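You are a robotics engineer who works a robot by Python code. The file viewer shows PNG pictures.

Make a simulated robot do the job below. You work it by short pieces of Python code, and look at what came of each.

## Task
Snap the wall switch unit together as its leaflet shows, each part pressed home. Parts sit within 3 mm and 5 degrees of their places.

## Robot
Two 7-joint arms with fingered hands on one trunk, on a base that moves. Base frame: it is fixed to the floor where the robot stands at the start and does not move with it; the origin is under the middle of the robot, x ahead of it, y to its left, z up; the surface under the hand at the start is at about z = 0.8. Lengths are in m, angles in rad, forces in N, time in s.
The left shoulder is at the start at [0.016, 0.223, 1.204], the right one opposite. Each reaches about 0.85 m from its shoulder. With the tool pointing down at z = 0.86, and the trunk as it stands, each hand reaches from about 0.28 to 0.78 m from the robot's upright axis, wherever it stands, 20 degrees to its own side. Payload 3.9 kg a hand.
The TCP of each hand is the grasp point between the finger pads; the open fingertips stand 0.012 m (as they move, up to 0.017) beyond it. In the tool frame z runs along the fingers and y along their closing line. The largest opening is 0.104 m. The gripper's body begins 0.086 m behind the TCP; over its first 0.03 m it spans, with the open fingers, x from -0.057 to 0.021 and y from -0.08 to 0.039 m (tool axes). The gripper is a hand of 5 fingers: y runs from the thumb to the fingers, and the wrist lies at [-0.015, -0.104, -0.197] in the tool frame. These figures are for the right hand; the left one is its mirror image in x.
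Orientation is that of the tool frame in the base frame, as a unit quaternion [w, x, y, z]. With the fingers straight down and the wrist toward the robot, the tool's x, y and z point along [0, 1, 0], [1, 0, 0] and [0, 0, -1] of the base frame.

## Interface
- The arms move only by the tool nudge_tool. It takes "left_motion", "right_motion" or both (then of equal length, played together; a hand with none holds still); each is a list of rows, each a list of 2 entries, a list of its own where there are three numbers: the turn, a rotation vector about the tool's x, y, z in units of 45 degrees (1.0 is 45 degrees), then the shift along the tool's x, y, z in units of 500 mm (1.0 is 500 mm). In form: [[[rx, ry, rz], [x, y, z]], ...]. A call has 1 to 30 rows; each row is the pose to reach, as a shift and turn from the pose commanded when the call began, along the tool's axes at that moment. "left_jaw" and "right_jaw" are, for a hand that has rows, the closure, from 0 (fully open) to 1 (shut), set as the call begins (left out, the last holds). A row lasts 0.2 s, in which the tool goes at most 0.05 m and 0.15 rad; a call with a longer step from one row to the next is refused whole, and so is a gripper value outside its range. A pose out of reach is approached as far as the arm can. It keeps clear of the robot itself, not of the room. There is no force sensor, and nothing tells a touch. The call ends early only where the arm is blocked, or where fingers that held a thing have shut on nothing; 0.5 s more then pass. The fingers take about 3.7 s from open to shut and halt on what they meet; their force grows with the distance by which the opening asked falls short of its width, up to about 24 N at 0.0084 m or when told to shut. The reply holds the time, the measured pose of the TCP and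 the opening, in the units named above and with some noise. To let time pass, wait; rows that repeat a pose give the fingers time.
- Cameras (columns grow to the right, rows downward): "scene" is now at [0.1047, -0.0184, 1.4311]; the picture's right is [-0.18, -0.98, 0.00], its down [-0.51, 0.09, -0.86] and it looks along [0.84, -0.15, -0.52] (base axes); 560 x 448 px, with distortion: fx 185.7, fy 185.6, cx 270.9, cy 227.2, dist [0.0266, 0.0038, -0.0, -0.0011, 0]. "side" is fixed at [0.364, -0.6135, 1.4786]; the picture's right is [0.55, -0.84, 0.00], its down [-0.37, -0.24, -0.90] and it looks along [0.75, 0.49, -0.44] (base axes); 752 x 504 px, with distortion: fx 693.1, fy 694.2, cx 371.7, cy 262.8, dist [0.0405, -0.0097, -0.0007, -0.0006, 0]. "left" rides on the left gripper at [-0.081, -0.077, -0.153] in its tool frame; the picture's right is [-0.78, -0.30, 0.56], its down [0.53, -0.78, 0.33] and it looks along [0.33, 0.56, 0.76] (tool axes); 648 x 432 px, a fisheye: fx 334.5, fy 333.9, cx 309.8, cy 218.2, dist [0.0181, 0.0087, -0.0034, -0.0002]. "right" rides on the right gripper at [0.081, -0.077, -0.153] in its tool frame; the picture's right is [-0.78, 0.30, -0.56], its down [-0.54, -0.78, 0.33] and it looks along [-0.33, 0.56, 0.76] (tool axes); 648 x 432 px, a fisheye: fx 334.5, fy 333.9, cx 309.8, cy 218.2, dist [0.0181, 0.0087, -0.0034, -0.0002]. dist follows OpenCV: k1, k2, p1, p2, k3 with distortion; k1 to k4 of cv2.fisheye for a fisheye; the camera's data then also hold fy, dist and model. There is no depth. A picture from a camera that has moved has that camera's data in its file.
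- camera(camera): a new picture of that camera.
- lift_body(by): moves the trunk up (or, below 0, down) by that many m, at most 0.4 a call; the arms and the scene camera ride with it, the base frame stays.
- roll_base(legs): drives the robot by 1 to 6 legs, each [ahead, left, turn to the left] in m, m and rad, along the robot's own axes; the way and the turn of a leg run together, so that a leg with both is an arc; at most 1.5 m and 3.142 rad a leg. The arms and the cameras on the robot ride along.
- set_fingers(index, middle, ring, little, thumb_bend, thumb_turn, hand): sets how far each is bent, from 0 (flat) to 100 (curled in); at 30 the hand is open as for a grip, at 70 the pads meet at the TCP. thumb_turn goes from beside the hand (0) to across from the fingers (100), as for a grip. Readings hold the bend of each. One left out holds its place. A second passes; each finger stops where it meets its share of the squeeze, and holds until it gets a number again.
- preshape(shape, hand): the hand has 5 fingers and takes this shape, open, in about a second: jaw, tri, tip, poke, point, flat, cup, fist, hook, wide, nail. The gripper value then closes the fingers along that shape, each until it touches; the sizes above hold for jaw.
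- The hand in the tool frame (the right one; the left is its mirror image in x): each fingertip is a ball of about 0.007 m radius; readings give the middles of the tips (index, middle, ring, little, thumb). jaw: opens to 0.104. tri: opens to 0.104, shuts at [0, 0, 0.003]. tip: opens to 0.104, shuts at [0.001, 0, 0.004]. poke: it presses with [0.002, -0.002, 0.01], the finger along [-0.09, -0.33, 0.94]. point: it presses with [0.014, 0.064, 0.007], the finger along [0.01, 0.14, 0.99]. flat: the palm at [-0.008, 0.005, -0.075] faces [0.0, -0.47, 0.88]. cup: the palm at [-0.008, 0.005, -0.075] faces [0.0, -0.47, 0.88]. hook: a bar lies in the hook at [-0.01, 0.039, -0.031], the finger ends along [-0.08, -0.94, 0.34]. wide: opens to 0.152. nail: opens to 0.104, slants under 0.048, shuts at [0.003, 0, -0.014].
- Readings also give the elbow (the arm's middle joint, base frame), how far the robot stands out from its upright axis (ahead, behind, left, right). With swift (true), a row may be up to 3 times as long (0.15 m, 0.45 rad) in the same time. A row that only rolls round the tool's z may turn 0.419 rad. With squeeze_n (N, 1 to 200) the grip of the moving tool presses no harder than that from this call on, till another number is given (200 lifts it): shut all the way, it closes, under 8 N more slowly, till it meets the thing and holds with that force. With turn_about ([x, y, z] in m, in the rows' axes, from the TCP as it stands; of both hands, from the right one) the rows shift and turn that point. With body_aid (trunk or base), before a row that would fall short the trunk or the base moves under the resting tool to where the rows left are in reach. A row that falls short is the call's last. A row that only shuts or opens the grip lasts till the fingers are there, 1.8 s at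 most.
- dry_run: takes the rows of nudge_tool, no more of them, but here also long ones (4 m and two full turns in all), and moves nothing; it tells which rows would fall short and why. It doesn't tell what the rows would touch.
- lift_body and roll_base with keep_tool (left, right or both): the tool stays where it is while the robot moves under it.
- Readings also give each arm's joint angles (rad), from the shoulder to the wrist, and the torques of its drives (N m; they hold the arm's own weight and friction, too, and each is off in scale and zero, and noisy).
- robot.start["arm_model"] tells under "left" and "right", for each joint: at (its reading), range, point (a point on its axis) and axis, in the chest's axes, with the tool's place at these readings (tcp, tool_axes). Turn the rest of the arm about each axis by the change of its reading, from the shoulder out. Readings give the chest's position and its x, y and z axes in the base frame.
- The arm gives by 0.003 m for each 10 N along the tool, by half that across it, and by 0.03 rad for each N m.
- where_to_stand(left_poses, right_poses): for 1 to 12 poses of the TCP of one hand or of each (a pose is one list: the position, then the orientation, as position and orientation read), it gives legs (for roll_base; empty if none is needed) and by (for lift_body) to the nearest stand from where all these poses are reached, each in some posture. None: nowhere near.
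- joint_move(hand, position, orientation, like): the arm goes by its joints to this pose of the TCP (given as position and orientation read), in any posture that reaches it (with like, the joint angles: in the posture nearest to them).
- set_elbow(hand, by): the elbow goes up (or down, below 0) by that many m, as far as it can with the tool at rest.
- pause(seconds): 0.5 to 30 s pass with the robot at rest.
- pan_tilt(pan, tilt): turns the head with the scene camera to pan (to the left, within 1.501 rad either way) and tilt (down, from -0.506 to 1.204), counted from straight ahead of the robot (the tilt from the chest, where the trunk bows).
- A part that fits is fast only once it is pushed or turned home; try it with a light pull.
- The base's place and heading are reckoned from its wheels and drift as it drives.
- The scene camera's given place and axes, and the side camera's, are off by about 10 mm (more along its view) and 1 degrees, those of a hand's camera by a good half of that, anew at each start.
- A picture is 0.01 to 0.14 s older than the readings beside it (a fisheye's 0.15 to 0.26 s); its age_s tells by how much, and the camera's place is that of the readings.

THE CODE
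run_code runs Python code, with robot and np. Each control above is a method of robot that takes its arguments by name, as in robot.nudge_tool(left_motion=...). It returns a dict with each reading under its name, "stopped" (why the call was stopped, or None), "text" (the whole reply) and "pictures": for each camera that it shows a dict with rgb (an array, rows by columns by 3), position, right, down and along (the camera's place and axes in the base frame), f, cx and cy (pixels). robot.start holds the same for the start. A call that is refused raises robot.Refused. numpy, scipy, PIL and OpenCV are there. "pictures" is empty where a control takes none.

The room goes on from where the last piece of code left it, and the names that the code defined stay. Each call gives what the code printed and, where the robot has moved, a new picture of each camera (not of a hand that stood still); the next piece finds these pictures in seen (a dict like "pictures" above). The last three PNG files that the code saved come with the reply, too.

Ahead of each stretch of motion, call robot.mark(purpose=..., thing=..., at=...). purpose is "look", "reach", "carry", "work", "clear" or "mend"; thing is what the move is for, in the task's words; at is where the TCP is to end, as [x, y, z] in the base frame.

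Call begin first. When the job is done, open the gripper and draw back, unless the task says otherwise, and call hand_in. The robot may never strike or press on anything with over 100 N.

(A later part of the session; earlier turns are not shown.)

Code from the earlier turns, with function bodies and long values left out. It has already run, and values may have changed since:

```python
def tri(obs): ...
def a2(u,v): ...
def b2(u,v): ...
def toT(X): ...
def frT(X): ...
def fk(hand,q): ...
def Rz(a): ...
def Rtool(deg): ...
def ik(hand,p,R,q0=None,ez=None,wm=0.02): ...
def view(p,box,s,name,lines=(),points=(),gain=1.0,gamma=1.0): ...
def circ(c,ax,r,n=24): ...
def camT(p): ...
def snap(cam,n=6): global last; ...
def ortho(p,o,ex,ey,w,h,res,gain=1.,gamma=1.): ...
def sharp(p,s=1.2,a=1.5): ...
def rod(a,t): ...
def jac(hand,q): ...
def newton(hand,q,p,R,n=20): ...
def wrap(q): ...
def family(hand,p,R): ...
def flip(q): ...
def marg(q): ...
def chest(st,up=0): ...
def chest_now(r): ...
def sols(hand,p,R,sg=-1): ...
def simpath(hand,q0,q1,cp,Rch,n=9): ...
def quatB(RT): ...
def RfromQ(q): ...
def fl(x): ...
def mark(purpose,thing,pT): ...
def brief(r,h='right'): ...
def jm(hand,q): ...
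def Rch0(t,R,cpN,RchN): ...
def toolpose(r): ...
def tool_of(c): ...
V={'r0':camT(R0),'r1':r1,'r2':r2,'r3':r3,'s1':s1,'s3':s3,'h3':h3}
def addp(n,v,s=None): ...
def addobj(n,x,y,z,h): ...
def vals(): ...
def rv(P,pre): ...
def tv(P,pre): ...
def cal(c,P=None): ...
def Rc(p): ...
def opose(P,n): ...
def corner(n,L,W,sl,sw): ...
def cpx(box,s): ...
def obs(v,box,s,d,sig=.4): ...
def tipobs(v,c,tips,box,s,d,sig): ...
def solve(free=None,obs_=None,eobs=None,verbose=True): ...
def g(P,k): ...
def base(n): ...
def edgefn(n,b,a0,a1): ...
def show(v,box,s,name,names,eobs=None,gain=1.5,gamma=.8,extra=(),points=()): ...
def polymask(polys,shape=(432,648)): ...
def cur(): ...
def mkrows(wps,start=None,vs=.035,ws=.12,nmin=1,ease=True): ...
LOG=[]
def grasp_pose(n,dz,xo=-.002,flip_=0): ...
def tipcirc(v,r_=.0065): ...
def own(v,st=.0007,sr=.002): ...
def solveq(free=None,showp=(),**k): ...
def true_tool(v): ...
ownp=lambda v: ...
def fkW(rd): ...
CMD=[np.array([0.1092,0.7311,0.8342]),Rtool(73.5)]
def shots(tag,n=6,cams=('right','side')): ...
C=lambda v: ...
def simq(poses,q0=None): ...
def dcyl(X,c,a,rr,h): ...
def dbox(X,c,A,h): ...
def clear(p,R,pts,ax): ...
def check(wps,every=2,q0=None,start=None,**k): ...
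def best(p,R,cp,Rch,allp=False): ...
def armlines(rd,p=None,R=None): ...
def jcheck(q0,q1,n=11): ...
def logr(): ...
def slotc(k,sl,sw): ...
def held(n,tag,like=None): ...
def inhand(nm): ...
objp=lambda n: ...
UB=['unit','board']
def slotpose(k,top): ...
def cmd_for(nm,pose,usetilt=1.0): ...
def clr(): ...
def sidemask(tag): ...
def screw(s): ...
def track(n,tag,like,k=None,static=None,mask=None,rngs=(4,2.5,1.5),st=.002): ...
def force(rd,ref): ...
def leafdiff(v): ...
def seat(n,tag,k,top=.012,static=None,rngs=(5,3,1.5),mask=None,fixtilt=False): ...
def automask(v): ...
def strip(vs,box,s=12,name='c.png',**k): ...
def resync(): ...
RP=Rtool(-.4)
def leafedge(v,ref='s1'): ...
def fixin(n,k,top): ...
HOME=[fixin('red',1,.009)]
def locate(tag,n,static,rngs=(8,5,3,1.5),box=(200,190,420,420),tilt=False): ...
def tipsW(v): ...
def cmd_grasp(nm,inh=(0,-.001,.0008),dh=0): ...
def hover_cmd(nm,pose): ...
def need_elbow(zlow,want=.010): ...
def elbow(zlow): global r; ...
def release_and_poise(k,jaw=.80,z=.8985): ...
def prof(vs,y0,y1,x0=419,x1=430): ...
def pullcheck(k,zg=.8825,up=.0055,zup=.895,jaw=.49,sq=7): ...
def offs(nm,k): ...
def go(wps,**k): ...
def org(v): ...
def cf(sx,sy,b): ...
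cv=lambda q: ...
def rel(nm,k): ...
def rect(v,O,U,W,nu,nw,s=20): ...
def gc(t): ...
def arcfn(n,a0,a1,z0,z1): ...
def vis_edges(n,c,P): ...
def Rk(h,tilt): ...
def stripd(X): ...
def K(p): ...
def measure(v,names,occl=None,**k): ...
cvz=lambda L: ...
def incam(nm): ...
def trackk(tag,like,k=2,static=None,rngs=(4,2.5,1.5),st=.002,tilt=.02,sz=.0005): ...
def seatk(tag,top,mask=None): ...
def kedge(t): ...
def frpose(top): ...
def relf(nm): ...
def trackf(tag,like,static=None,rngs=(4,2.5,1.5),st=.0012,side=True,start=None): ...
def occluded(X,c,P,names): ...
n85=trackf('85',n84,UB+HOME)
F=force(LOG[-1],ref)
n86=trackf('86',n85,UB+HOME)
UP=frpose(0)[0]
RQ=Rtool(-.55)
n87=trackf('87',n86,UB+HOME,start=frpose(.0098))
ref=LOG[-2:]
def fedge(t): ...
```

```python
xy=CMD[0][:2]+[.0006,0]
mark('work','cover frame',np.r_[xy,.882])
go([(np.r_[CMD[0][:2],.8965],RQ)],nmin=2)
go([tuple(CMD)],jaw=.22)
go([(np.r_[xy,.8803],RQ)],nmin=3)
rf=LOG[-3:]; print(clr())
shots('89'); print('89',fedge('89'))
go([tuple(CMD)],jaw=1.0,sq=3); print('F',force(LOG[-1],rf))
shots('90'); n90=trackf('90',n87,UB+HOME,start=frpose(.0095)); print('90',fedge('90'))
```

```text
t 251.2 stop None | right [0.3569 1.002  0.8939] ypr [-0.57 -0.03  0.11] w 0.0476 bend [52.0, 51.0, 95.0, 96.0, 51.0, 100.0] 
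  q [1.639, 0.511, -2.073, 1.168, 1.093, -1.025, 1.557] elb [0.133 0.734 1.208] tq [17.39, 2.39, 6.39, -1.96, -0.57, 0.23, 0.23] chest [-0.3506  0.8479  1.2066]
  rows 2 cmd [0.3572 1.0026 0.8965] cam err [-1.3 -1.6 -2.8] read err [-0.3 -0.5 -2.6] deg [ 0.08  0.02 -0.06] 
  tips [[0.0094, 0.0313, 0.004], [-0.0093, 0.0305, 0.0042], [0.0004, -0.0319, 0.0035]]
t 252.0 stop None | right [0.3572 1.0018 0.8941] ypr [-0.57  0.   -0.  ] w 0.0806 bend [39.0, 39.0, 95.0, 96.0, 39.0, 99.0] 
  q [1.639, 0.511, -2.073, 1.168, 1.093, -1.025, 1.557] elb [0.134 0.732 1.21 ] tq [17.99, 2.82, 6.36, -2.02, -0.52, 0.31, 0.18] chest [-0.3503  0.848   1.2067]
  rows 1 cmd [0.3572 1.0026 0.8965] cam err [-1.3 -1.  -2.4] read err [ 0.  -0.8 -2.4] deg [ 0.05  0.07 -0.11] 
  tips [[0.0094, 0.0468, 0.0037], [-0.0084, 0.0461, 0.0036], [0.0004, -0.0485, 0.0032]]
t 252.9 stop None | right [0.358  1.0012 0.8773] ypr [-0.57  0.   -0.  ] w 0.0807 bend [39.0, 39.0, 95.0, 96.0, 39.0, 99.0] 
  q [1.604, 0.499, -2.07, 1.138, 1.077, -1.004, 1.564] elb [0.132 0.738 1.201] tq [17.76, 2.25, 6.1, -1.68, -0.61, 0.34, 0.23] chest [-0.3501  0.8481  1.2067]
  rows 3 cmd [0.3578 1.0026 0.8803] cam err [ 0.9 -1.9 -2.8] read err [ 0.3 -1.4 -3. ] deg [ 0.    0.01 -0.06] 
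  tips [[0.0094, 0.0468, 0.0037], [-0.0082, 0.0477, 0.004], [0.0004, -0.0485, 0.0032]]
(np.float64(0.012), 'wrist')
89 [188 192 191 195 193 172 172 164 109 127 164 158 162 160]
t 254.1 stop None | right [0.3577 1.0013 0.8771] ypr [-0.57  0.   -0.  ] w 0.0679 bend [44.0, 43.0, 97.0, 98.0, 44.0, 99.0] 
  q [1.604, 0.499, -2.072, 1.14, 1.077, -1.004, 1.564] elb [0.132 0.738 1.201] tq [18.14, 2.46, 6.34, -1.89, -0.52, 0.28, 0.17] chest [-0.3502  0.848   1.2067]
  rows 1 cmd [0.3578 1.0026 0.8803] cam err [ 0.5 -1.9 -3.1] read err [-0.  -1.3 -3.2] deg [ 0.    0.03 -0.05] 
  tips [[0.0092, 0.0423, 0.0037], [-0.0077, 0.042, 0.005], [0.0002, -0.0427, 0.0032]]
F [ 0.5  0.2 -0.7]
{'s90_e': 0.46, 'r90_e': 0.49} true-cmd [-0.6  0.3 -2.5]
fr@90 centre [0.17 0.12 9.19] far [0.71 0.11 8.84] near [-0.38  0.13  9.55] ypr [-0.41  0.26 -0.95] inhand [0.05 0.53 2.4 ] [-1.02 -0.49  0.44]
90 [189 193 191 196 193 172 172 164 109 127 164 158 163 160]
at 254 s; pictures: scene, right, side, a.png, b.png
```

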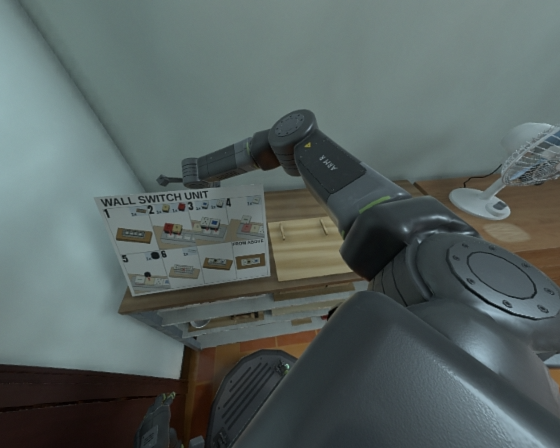

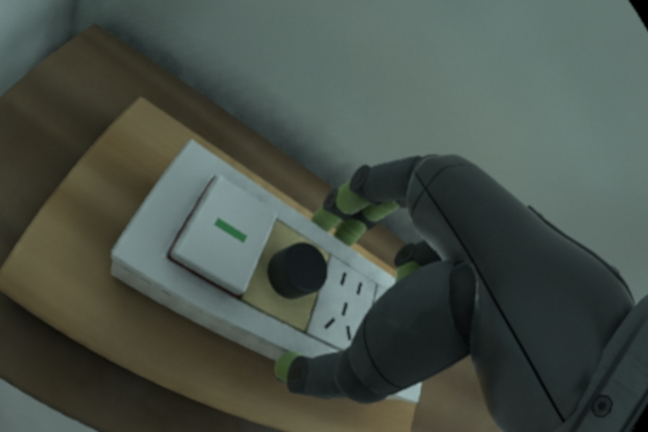

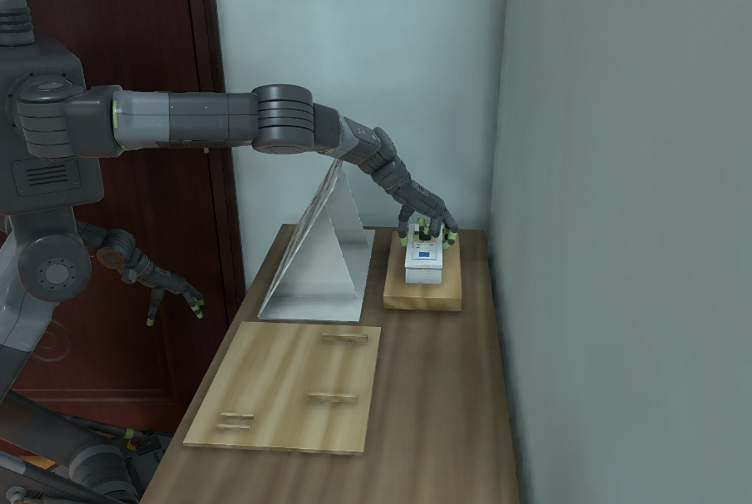

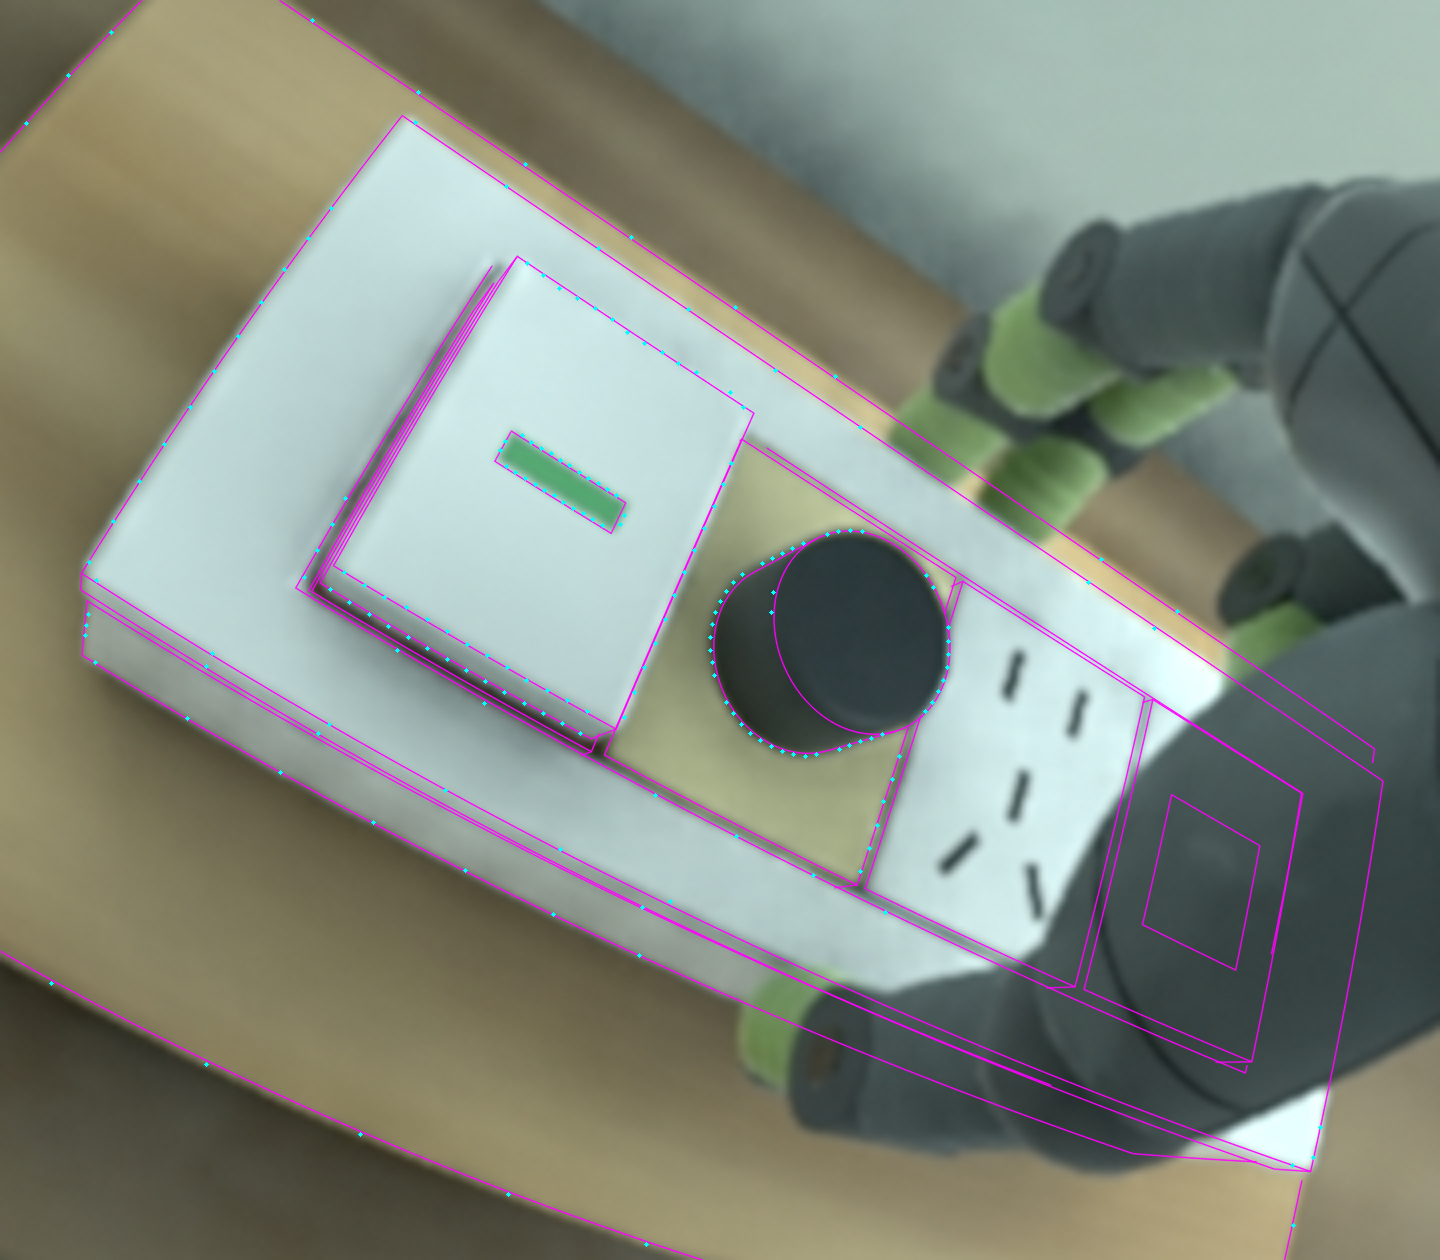

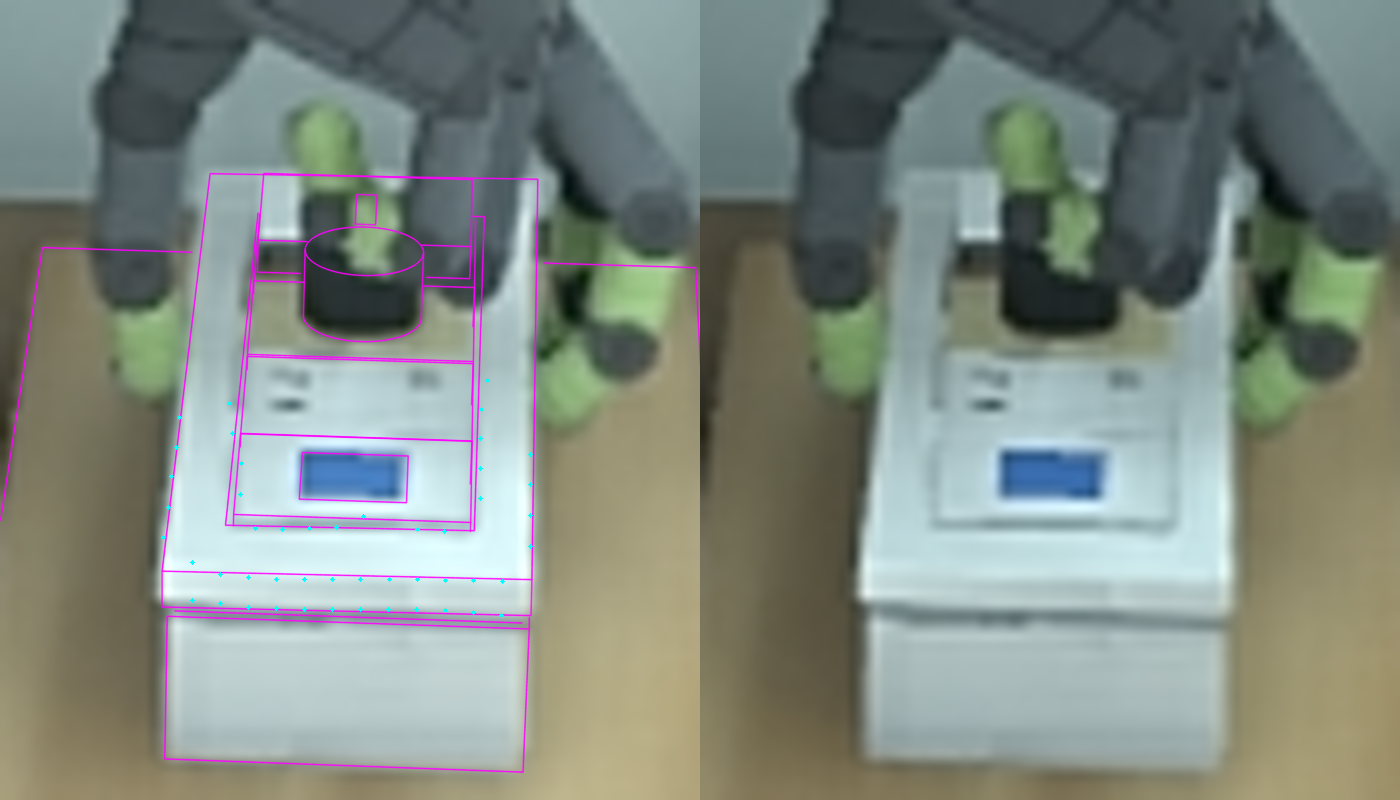

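```python
print(CMD[0])
mark('work','cover frame',CMD[0]+np.array([0,0,.0014]))
go([(CMD[0]+np.array([0,0,.0014]),RQ)],nmin=2); print(force(LOG[-1],rf))
shots('91'); print(fedge('91')); print(fedge('90'))
view(V['s91'],(385,200,465,300),8,'a.png')
```

```text
[0.3578 1.0026 0.8803]
t 255.2 stop None | right [0.3585 1.0015 0.8775] ypr [-0.57  0.11  0.03] w 0.0673 bend [44.0, 44.0, 99.0, 99.0, 44.0, 99.0] 
  q [1.604, 0.497, -2.07, 1.134, 1.079, -1.004, 1.559] elb [0.134 0.74  1.196] tq [19.54, 2.18, 7.39, -2.65, -0.77, 0.41, 0.2] chest [-0.3501  0.848   1.2067]
  rows 2 cmd [0.3578 1.0026 0.8817] cam err [ 1.5 -0.3 -3.3] read err [ 0.7 -1.  -4.2] deg [0.03 0.19 0.05] 
  tips [[0.0094, 0.0407, 0.0045], [-0.0079, 0.0407, 0.0049], [0.0004, -0.0428, 0.0037]]
[-0.1 -0.4 -3.1]
[189 193 192 196 193 172 172 164 109 127 164 158 162 160]
[189 193 191 196 193 172 172 164 109 127 164 158 163 160]
at 255 s; pictures: scene, side, a.png
```

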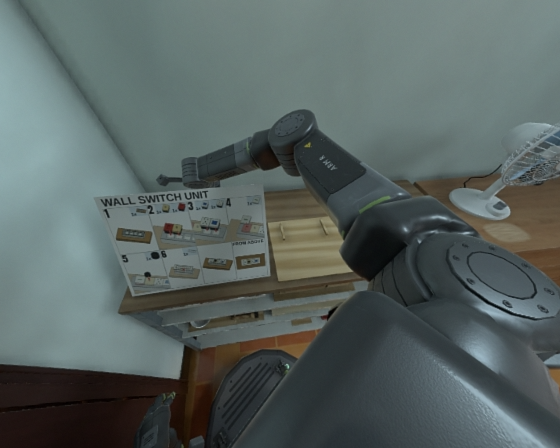

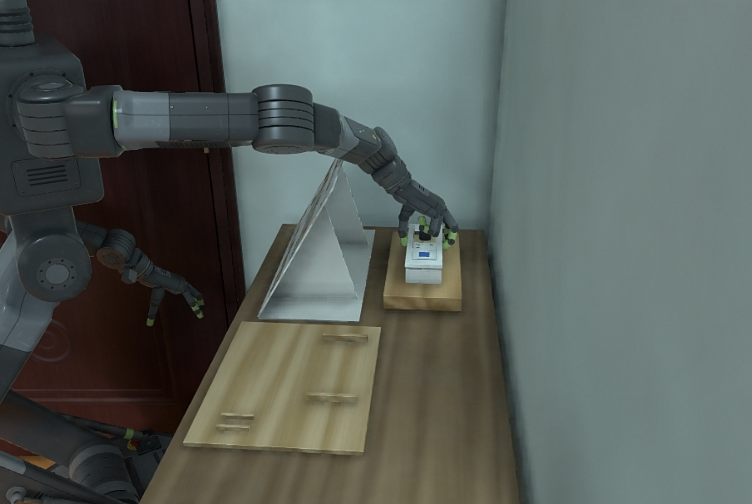

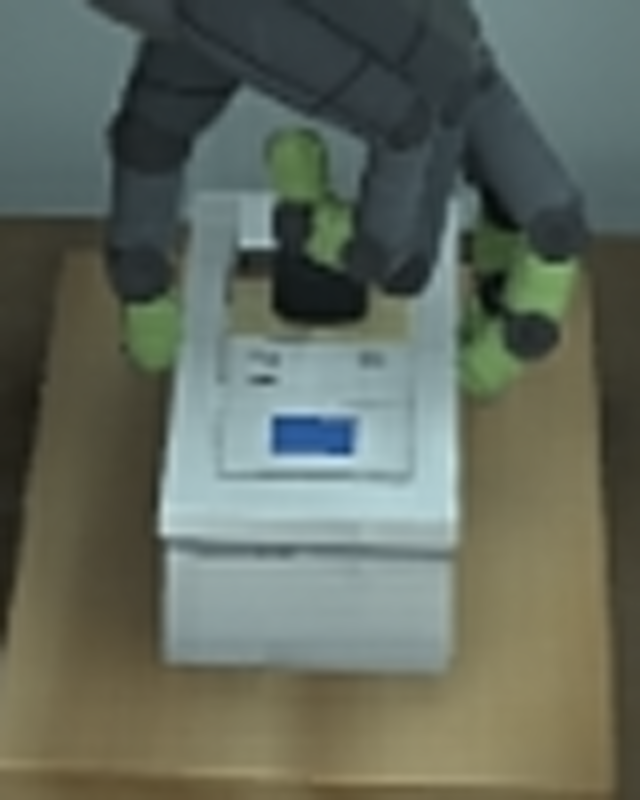

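```python
mark('clear','cover frame',np.array([.30,.63,.94]))
go([(CMD[0]+np.array([0,0,-.001]),RQ)],jaw=.22,sq=200)
print(force(LOG[-1],rf))
W=[(np.array([.359,1.0026,.92]),RQ),(np.array([.372,.96,.945]),RP),(np.array([.374,.88,.945]),RP),(np.array([.368,.73,.94]),RP),(np.array([.30,.63,.94]),RP)]
check(W,vs=.045)
shots('92'); print(fedge('92'))
view(V['s92'],(385,200,475,300),8,'a.png')
```

```text
t 257.4 stop None | right [0.3577 1.0013 0.8771] ypr [-0.46 -0.08 -0.14] w 0.0796 bend [39.0, 39.0, 95.0, 96.0, 39.0, 99.0] 
  q [1.604, 0.499, -2.07, 1.14, 1.075, -1.004, 1.564] elb [0.132 0.74  1.198] tq [17.67, 2.43, 6.31, -2.24, -0.58, 0.39, 0.17] chest [-0.3503  0.848   1.2067]
  rows 1 cmd [0.3578 1.0026 0.8807] cam err [-0.8 -1.5 -2.7] read err [-0.  -1.3 -3.6] deg [ 0.    0.02 -0.14] 
  tips [[0.0086, 0.048, 0.0045], [-0.0081, 0.0468, 0.0036], [0.0001, -0.0482, 0.003]]
[-0.7 -0.4  0.5]
0 [0.358 1.003 0.904] -1 [ 1.65  0.51 -2.06  1.16  1.1  -1.04  1.54] m 0.51 elb [0.13 0.73 1.21] (np.float64(0.027), 'wrist') True
2 [0.373 0.947 0.945] 0 [ 1.75  0.68 -2.07  1.3   1.12 -1.05  1.46] m 0.5 elb [0.13 0.68 1.24] (np.float64(0.061), 'wrist') True
4 [0.374 0.863 0.945] 0 [ 1.8   0.91 -2.11  1.48  1.06 -1.02  1.42] m 0.46 elb [0.12 0.6  1.24] (np.float64(0.06), 'wrist') True
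6 [0.371 0.78  0.941] 0 [ 1.85  1.14 -2.15  1.59  1.01 -0.97  1.33] m 0.42 elb [0.1  0.53 1.24] (np.float64(0.068), 'wrist') True
8 [0.358 0.698 0.94 ] 0 [ 1.92  1.37 -2.17  1.68  0.99 -0.94  1.18] m 0.39 elb [0.05 0.47 1.22] (np.float64(0.06), 'cam') True
10 [0.312 0.642 0.94 ] 0 [ 1.98  1.63 -2.16  1.86  0.92 -1.    1.07] m 0.41 elb [-0.    0.42  1.2 ] (np.float64(0.064), 'cam') True
11 [0.3  0.63 0.94] 0 [ 1.98  1.69 -2.15  1.9   0.91 -1.02  1.04] m 0.42 elb [-0.02  0.41  1.19] (np.float64(0.072), 'cam') True
[188 192 191 195 193 172 172 164 109 127 164 158 162 160]
at 257 s; pictures: scene, right, side, a.png
```

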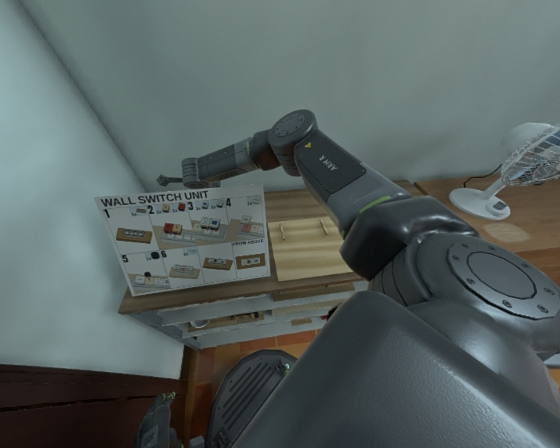

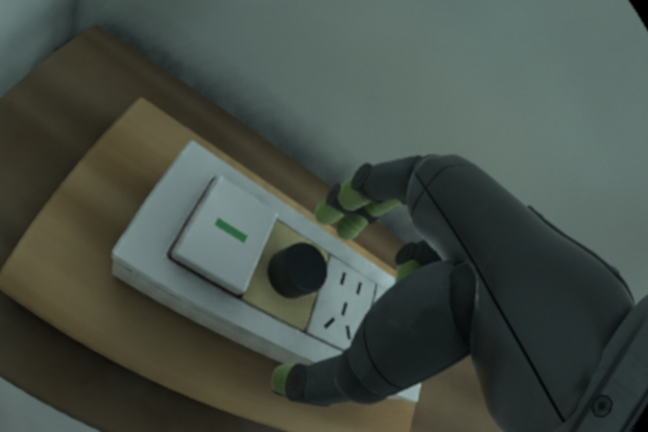

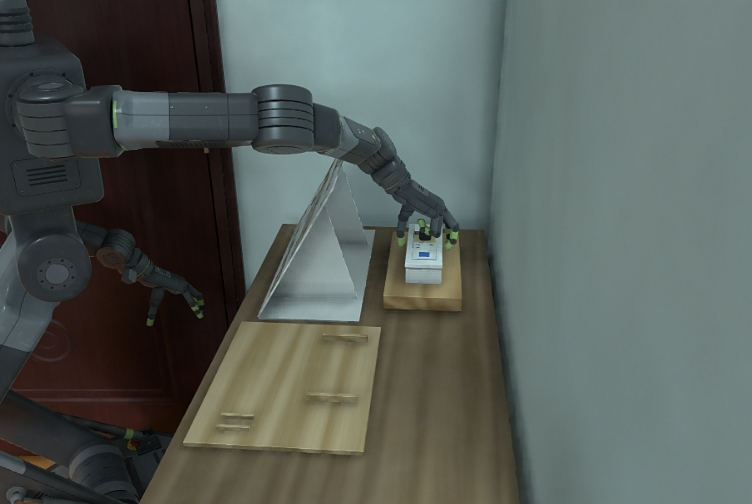

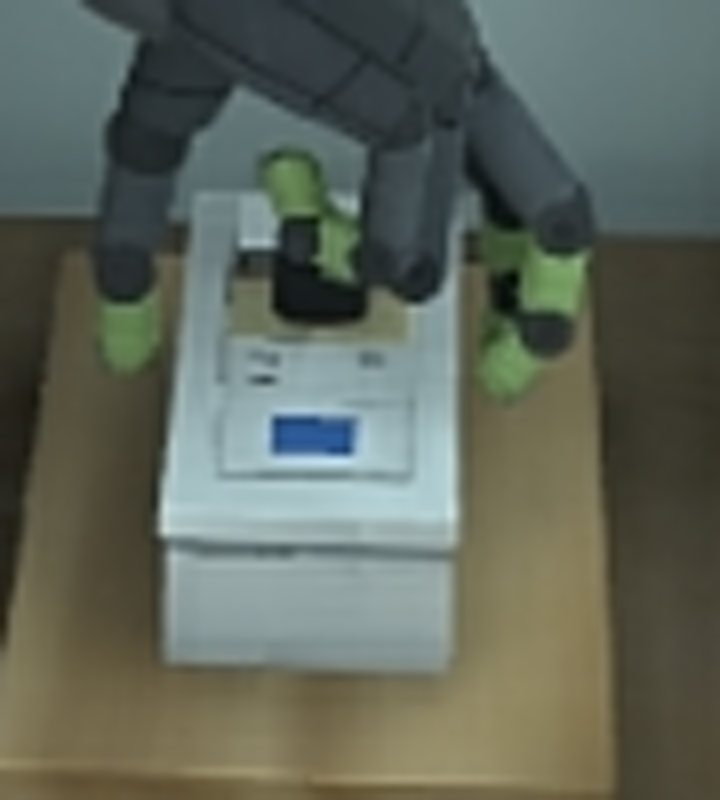

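```python
go(W,jaw=0,vs=.045)
shots('93'); print(fedge('93')); print(kedge('93'))
view(V['s93'],(385,200,475,300),8,'a.png')
```

```text
t 261.0 stop None | right [0.2996 0.6288 0.9374] ypr [-0.59 -0.03  0.11] w 0.1022 bend [30.0, 30.0, 95.0, 96.0, 31.0, 97.0] 
  q [1.852, 1.681, -2.039, 1.899, 0.909, -1.002, 1.066] elb [-0.018  0.408  1.19 ] tq [4.16, -1.38, 8.6, 0.62, -0.41, 0.6, 0.22] chest [-0.3529  0.8436  1.2057]
  rows 12 cmd [0.3  0.63 0.94] cam err [ 0.1 -1.9 -3.9] read err [-0.4 -1.2 -2.6] deg [ 0.03  0.03 -0.21] 
  tips [[0.0087, 0.0576, 0.0023], [-0.0081, 0.0591, 0.0039], [0.0002, -0.0603, 0.0023]]
[193 196 191 193 180 147 142 139  94 100 123 119 120 115]
[161 152 154  95  37  42  43  44  44  39  39  38  35  28  60 129 145 182]
at 261 s; pictures: scene, right, side, a.png
```

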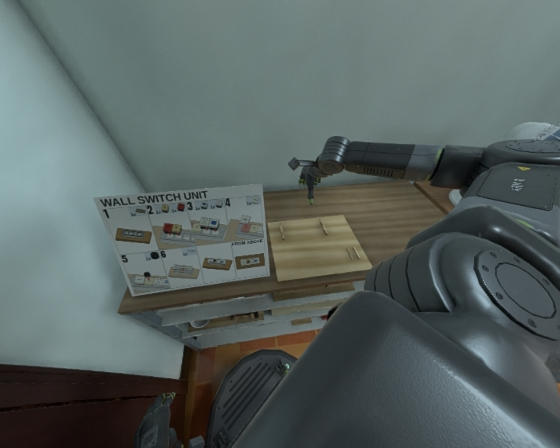

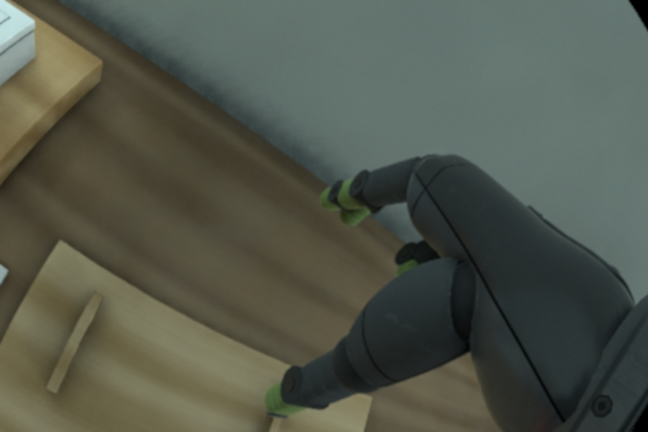

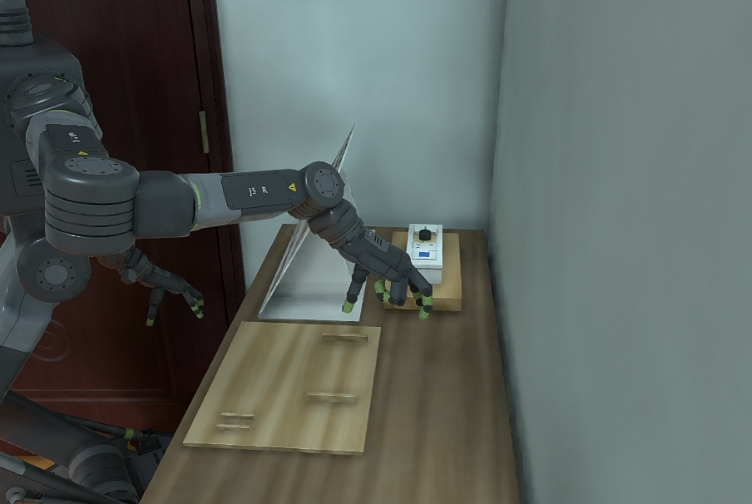

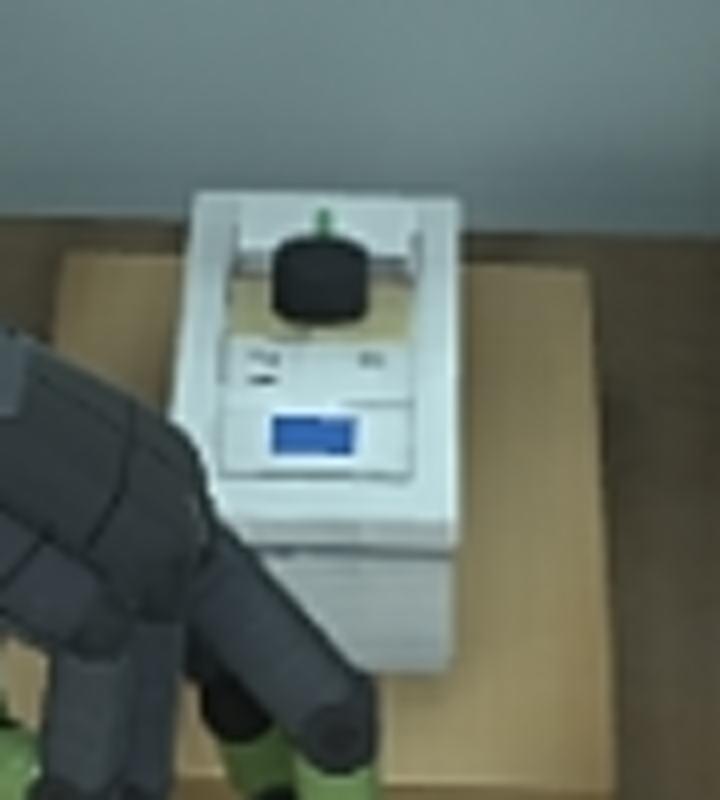

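```python
import cv2
from PIL import Image
def rgbof(v):
    if isinstance(v,dict): return v['rgb']
    for k in ('rgb','img','im'):
        if hasattr(v,k): return getattr(v,k)
    return v
a=np.asarray(rgbof(V['s92'])).astype(float); b=np.asarray(rgbof(V['s93'])).astype(float)
print(a[260:276,428:440].mean((1,2)).round()); print(b[260:276,428:440].mean((1,2)).round())
ims=[robot.camera(camera='scene')['pictures']['scene']['rgb'].astype(float) for i in range(3)]
m=np.mean(ims,0)[180:300,90:280]
Image.fromarray(np.clip(cv2.resize(m,None,fx=6,fy=6,interpolation=cv2.INTER_CUBIC)*1.5,0,255).astype(np.uint8)).save('a.png')
r=np.asarray(rgbof(V['r92'])).astype(float)[120:420,90:440]
Image.fromarray(np.clip(cv2.resize(r,None,fx=3,fy=3,interpolation=cv2.INTER_CUBIC)*1.6,0,255).astype(np.uint8)).save('b.png')
s0=robot.start['pictures']['side']['rgb']
Image.fromarray(np.hstack([s0[100:470,170:520],b[100:470,170:520].astype(np.uint8)])).resize((1400,740)).save('c.png')
```

```text
[186. 199. 197. 199. 198. 174. 168. 170. 127. 119. 157. 157. 163. 160. 162. 161.]
[199. 211. 208. 210. 201. 166. 161. 163. 123. 113. 151. 153. 158. 155. 157. 157.]
at 261 s; pictures: a.png, b.png, c.png
```

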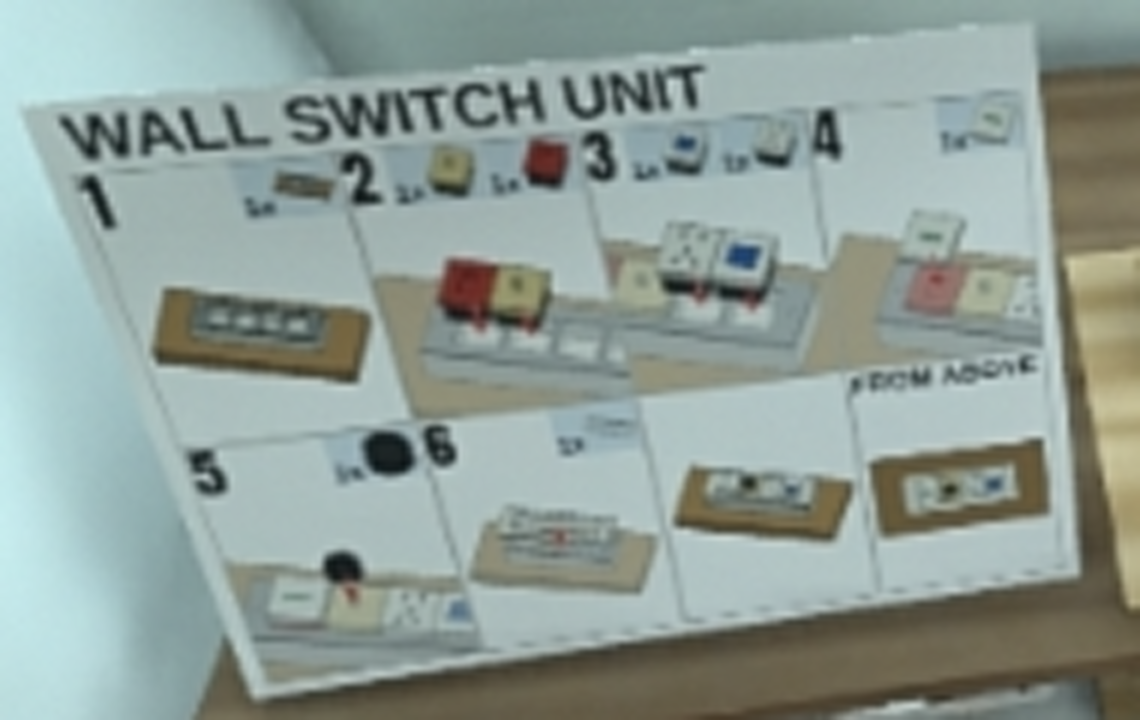

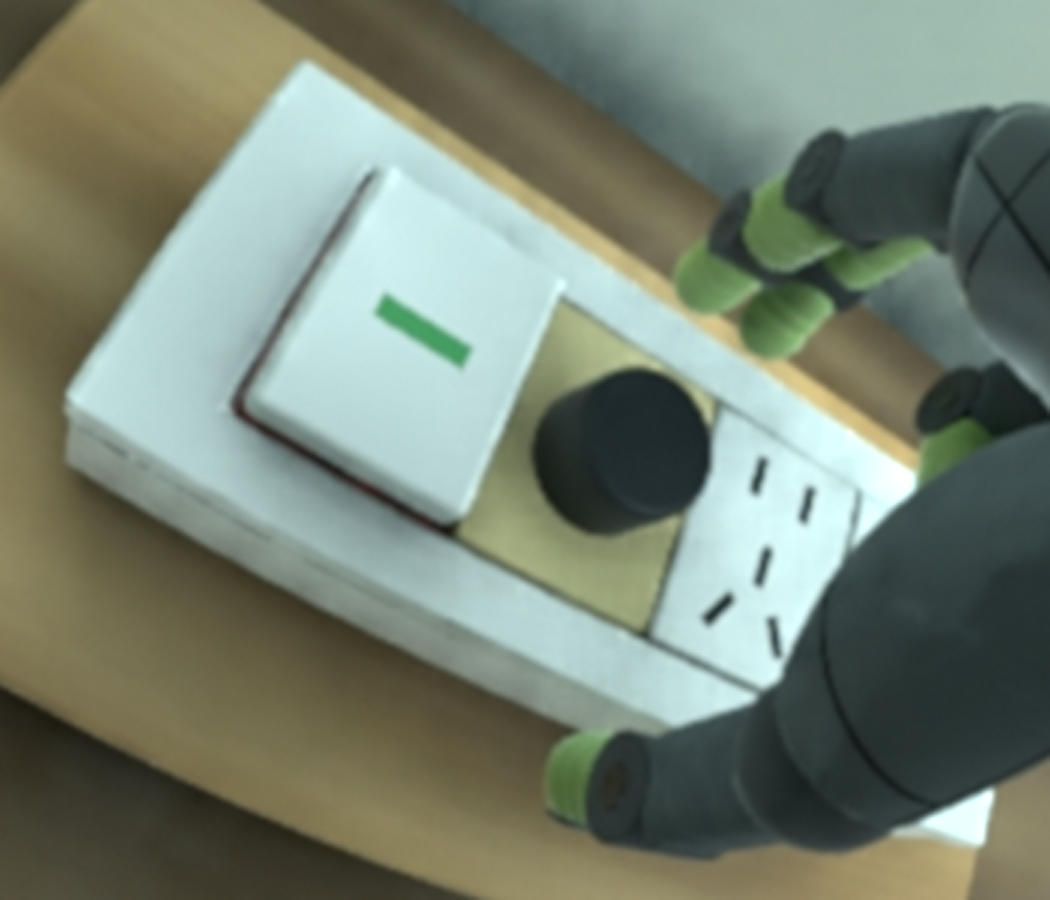

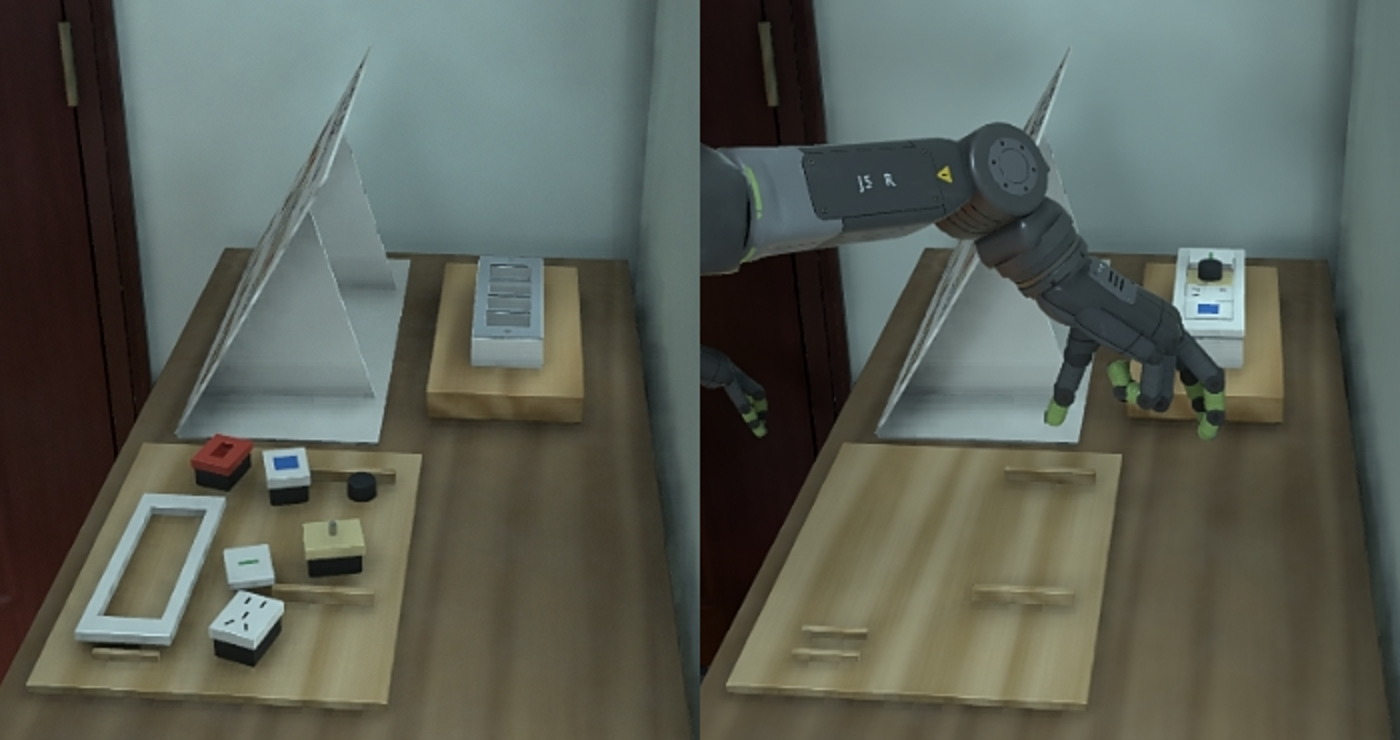

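Request:
hand_in()

```text
Handed in.
```

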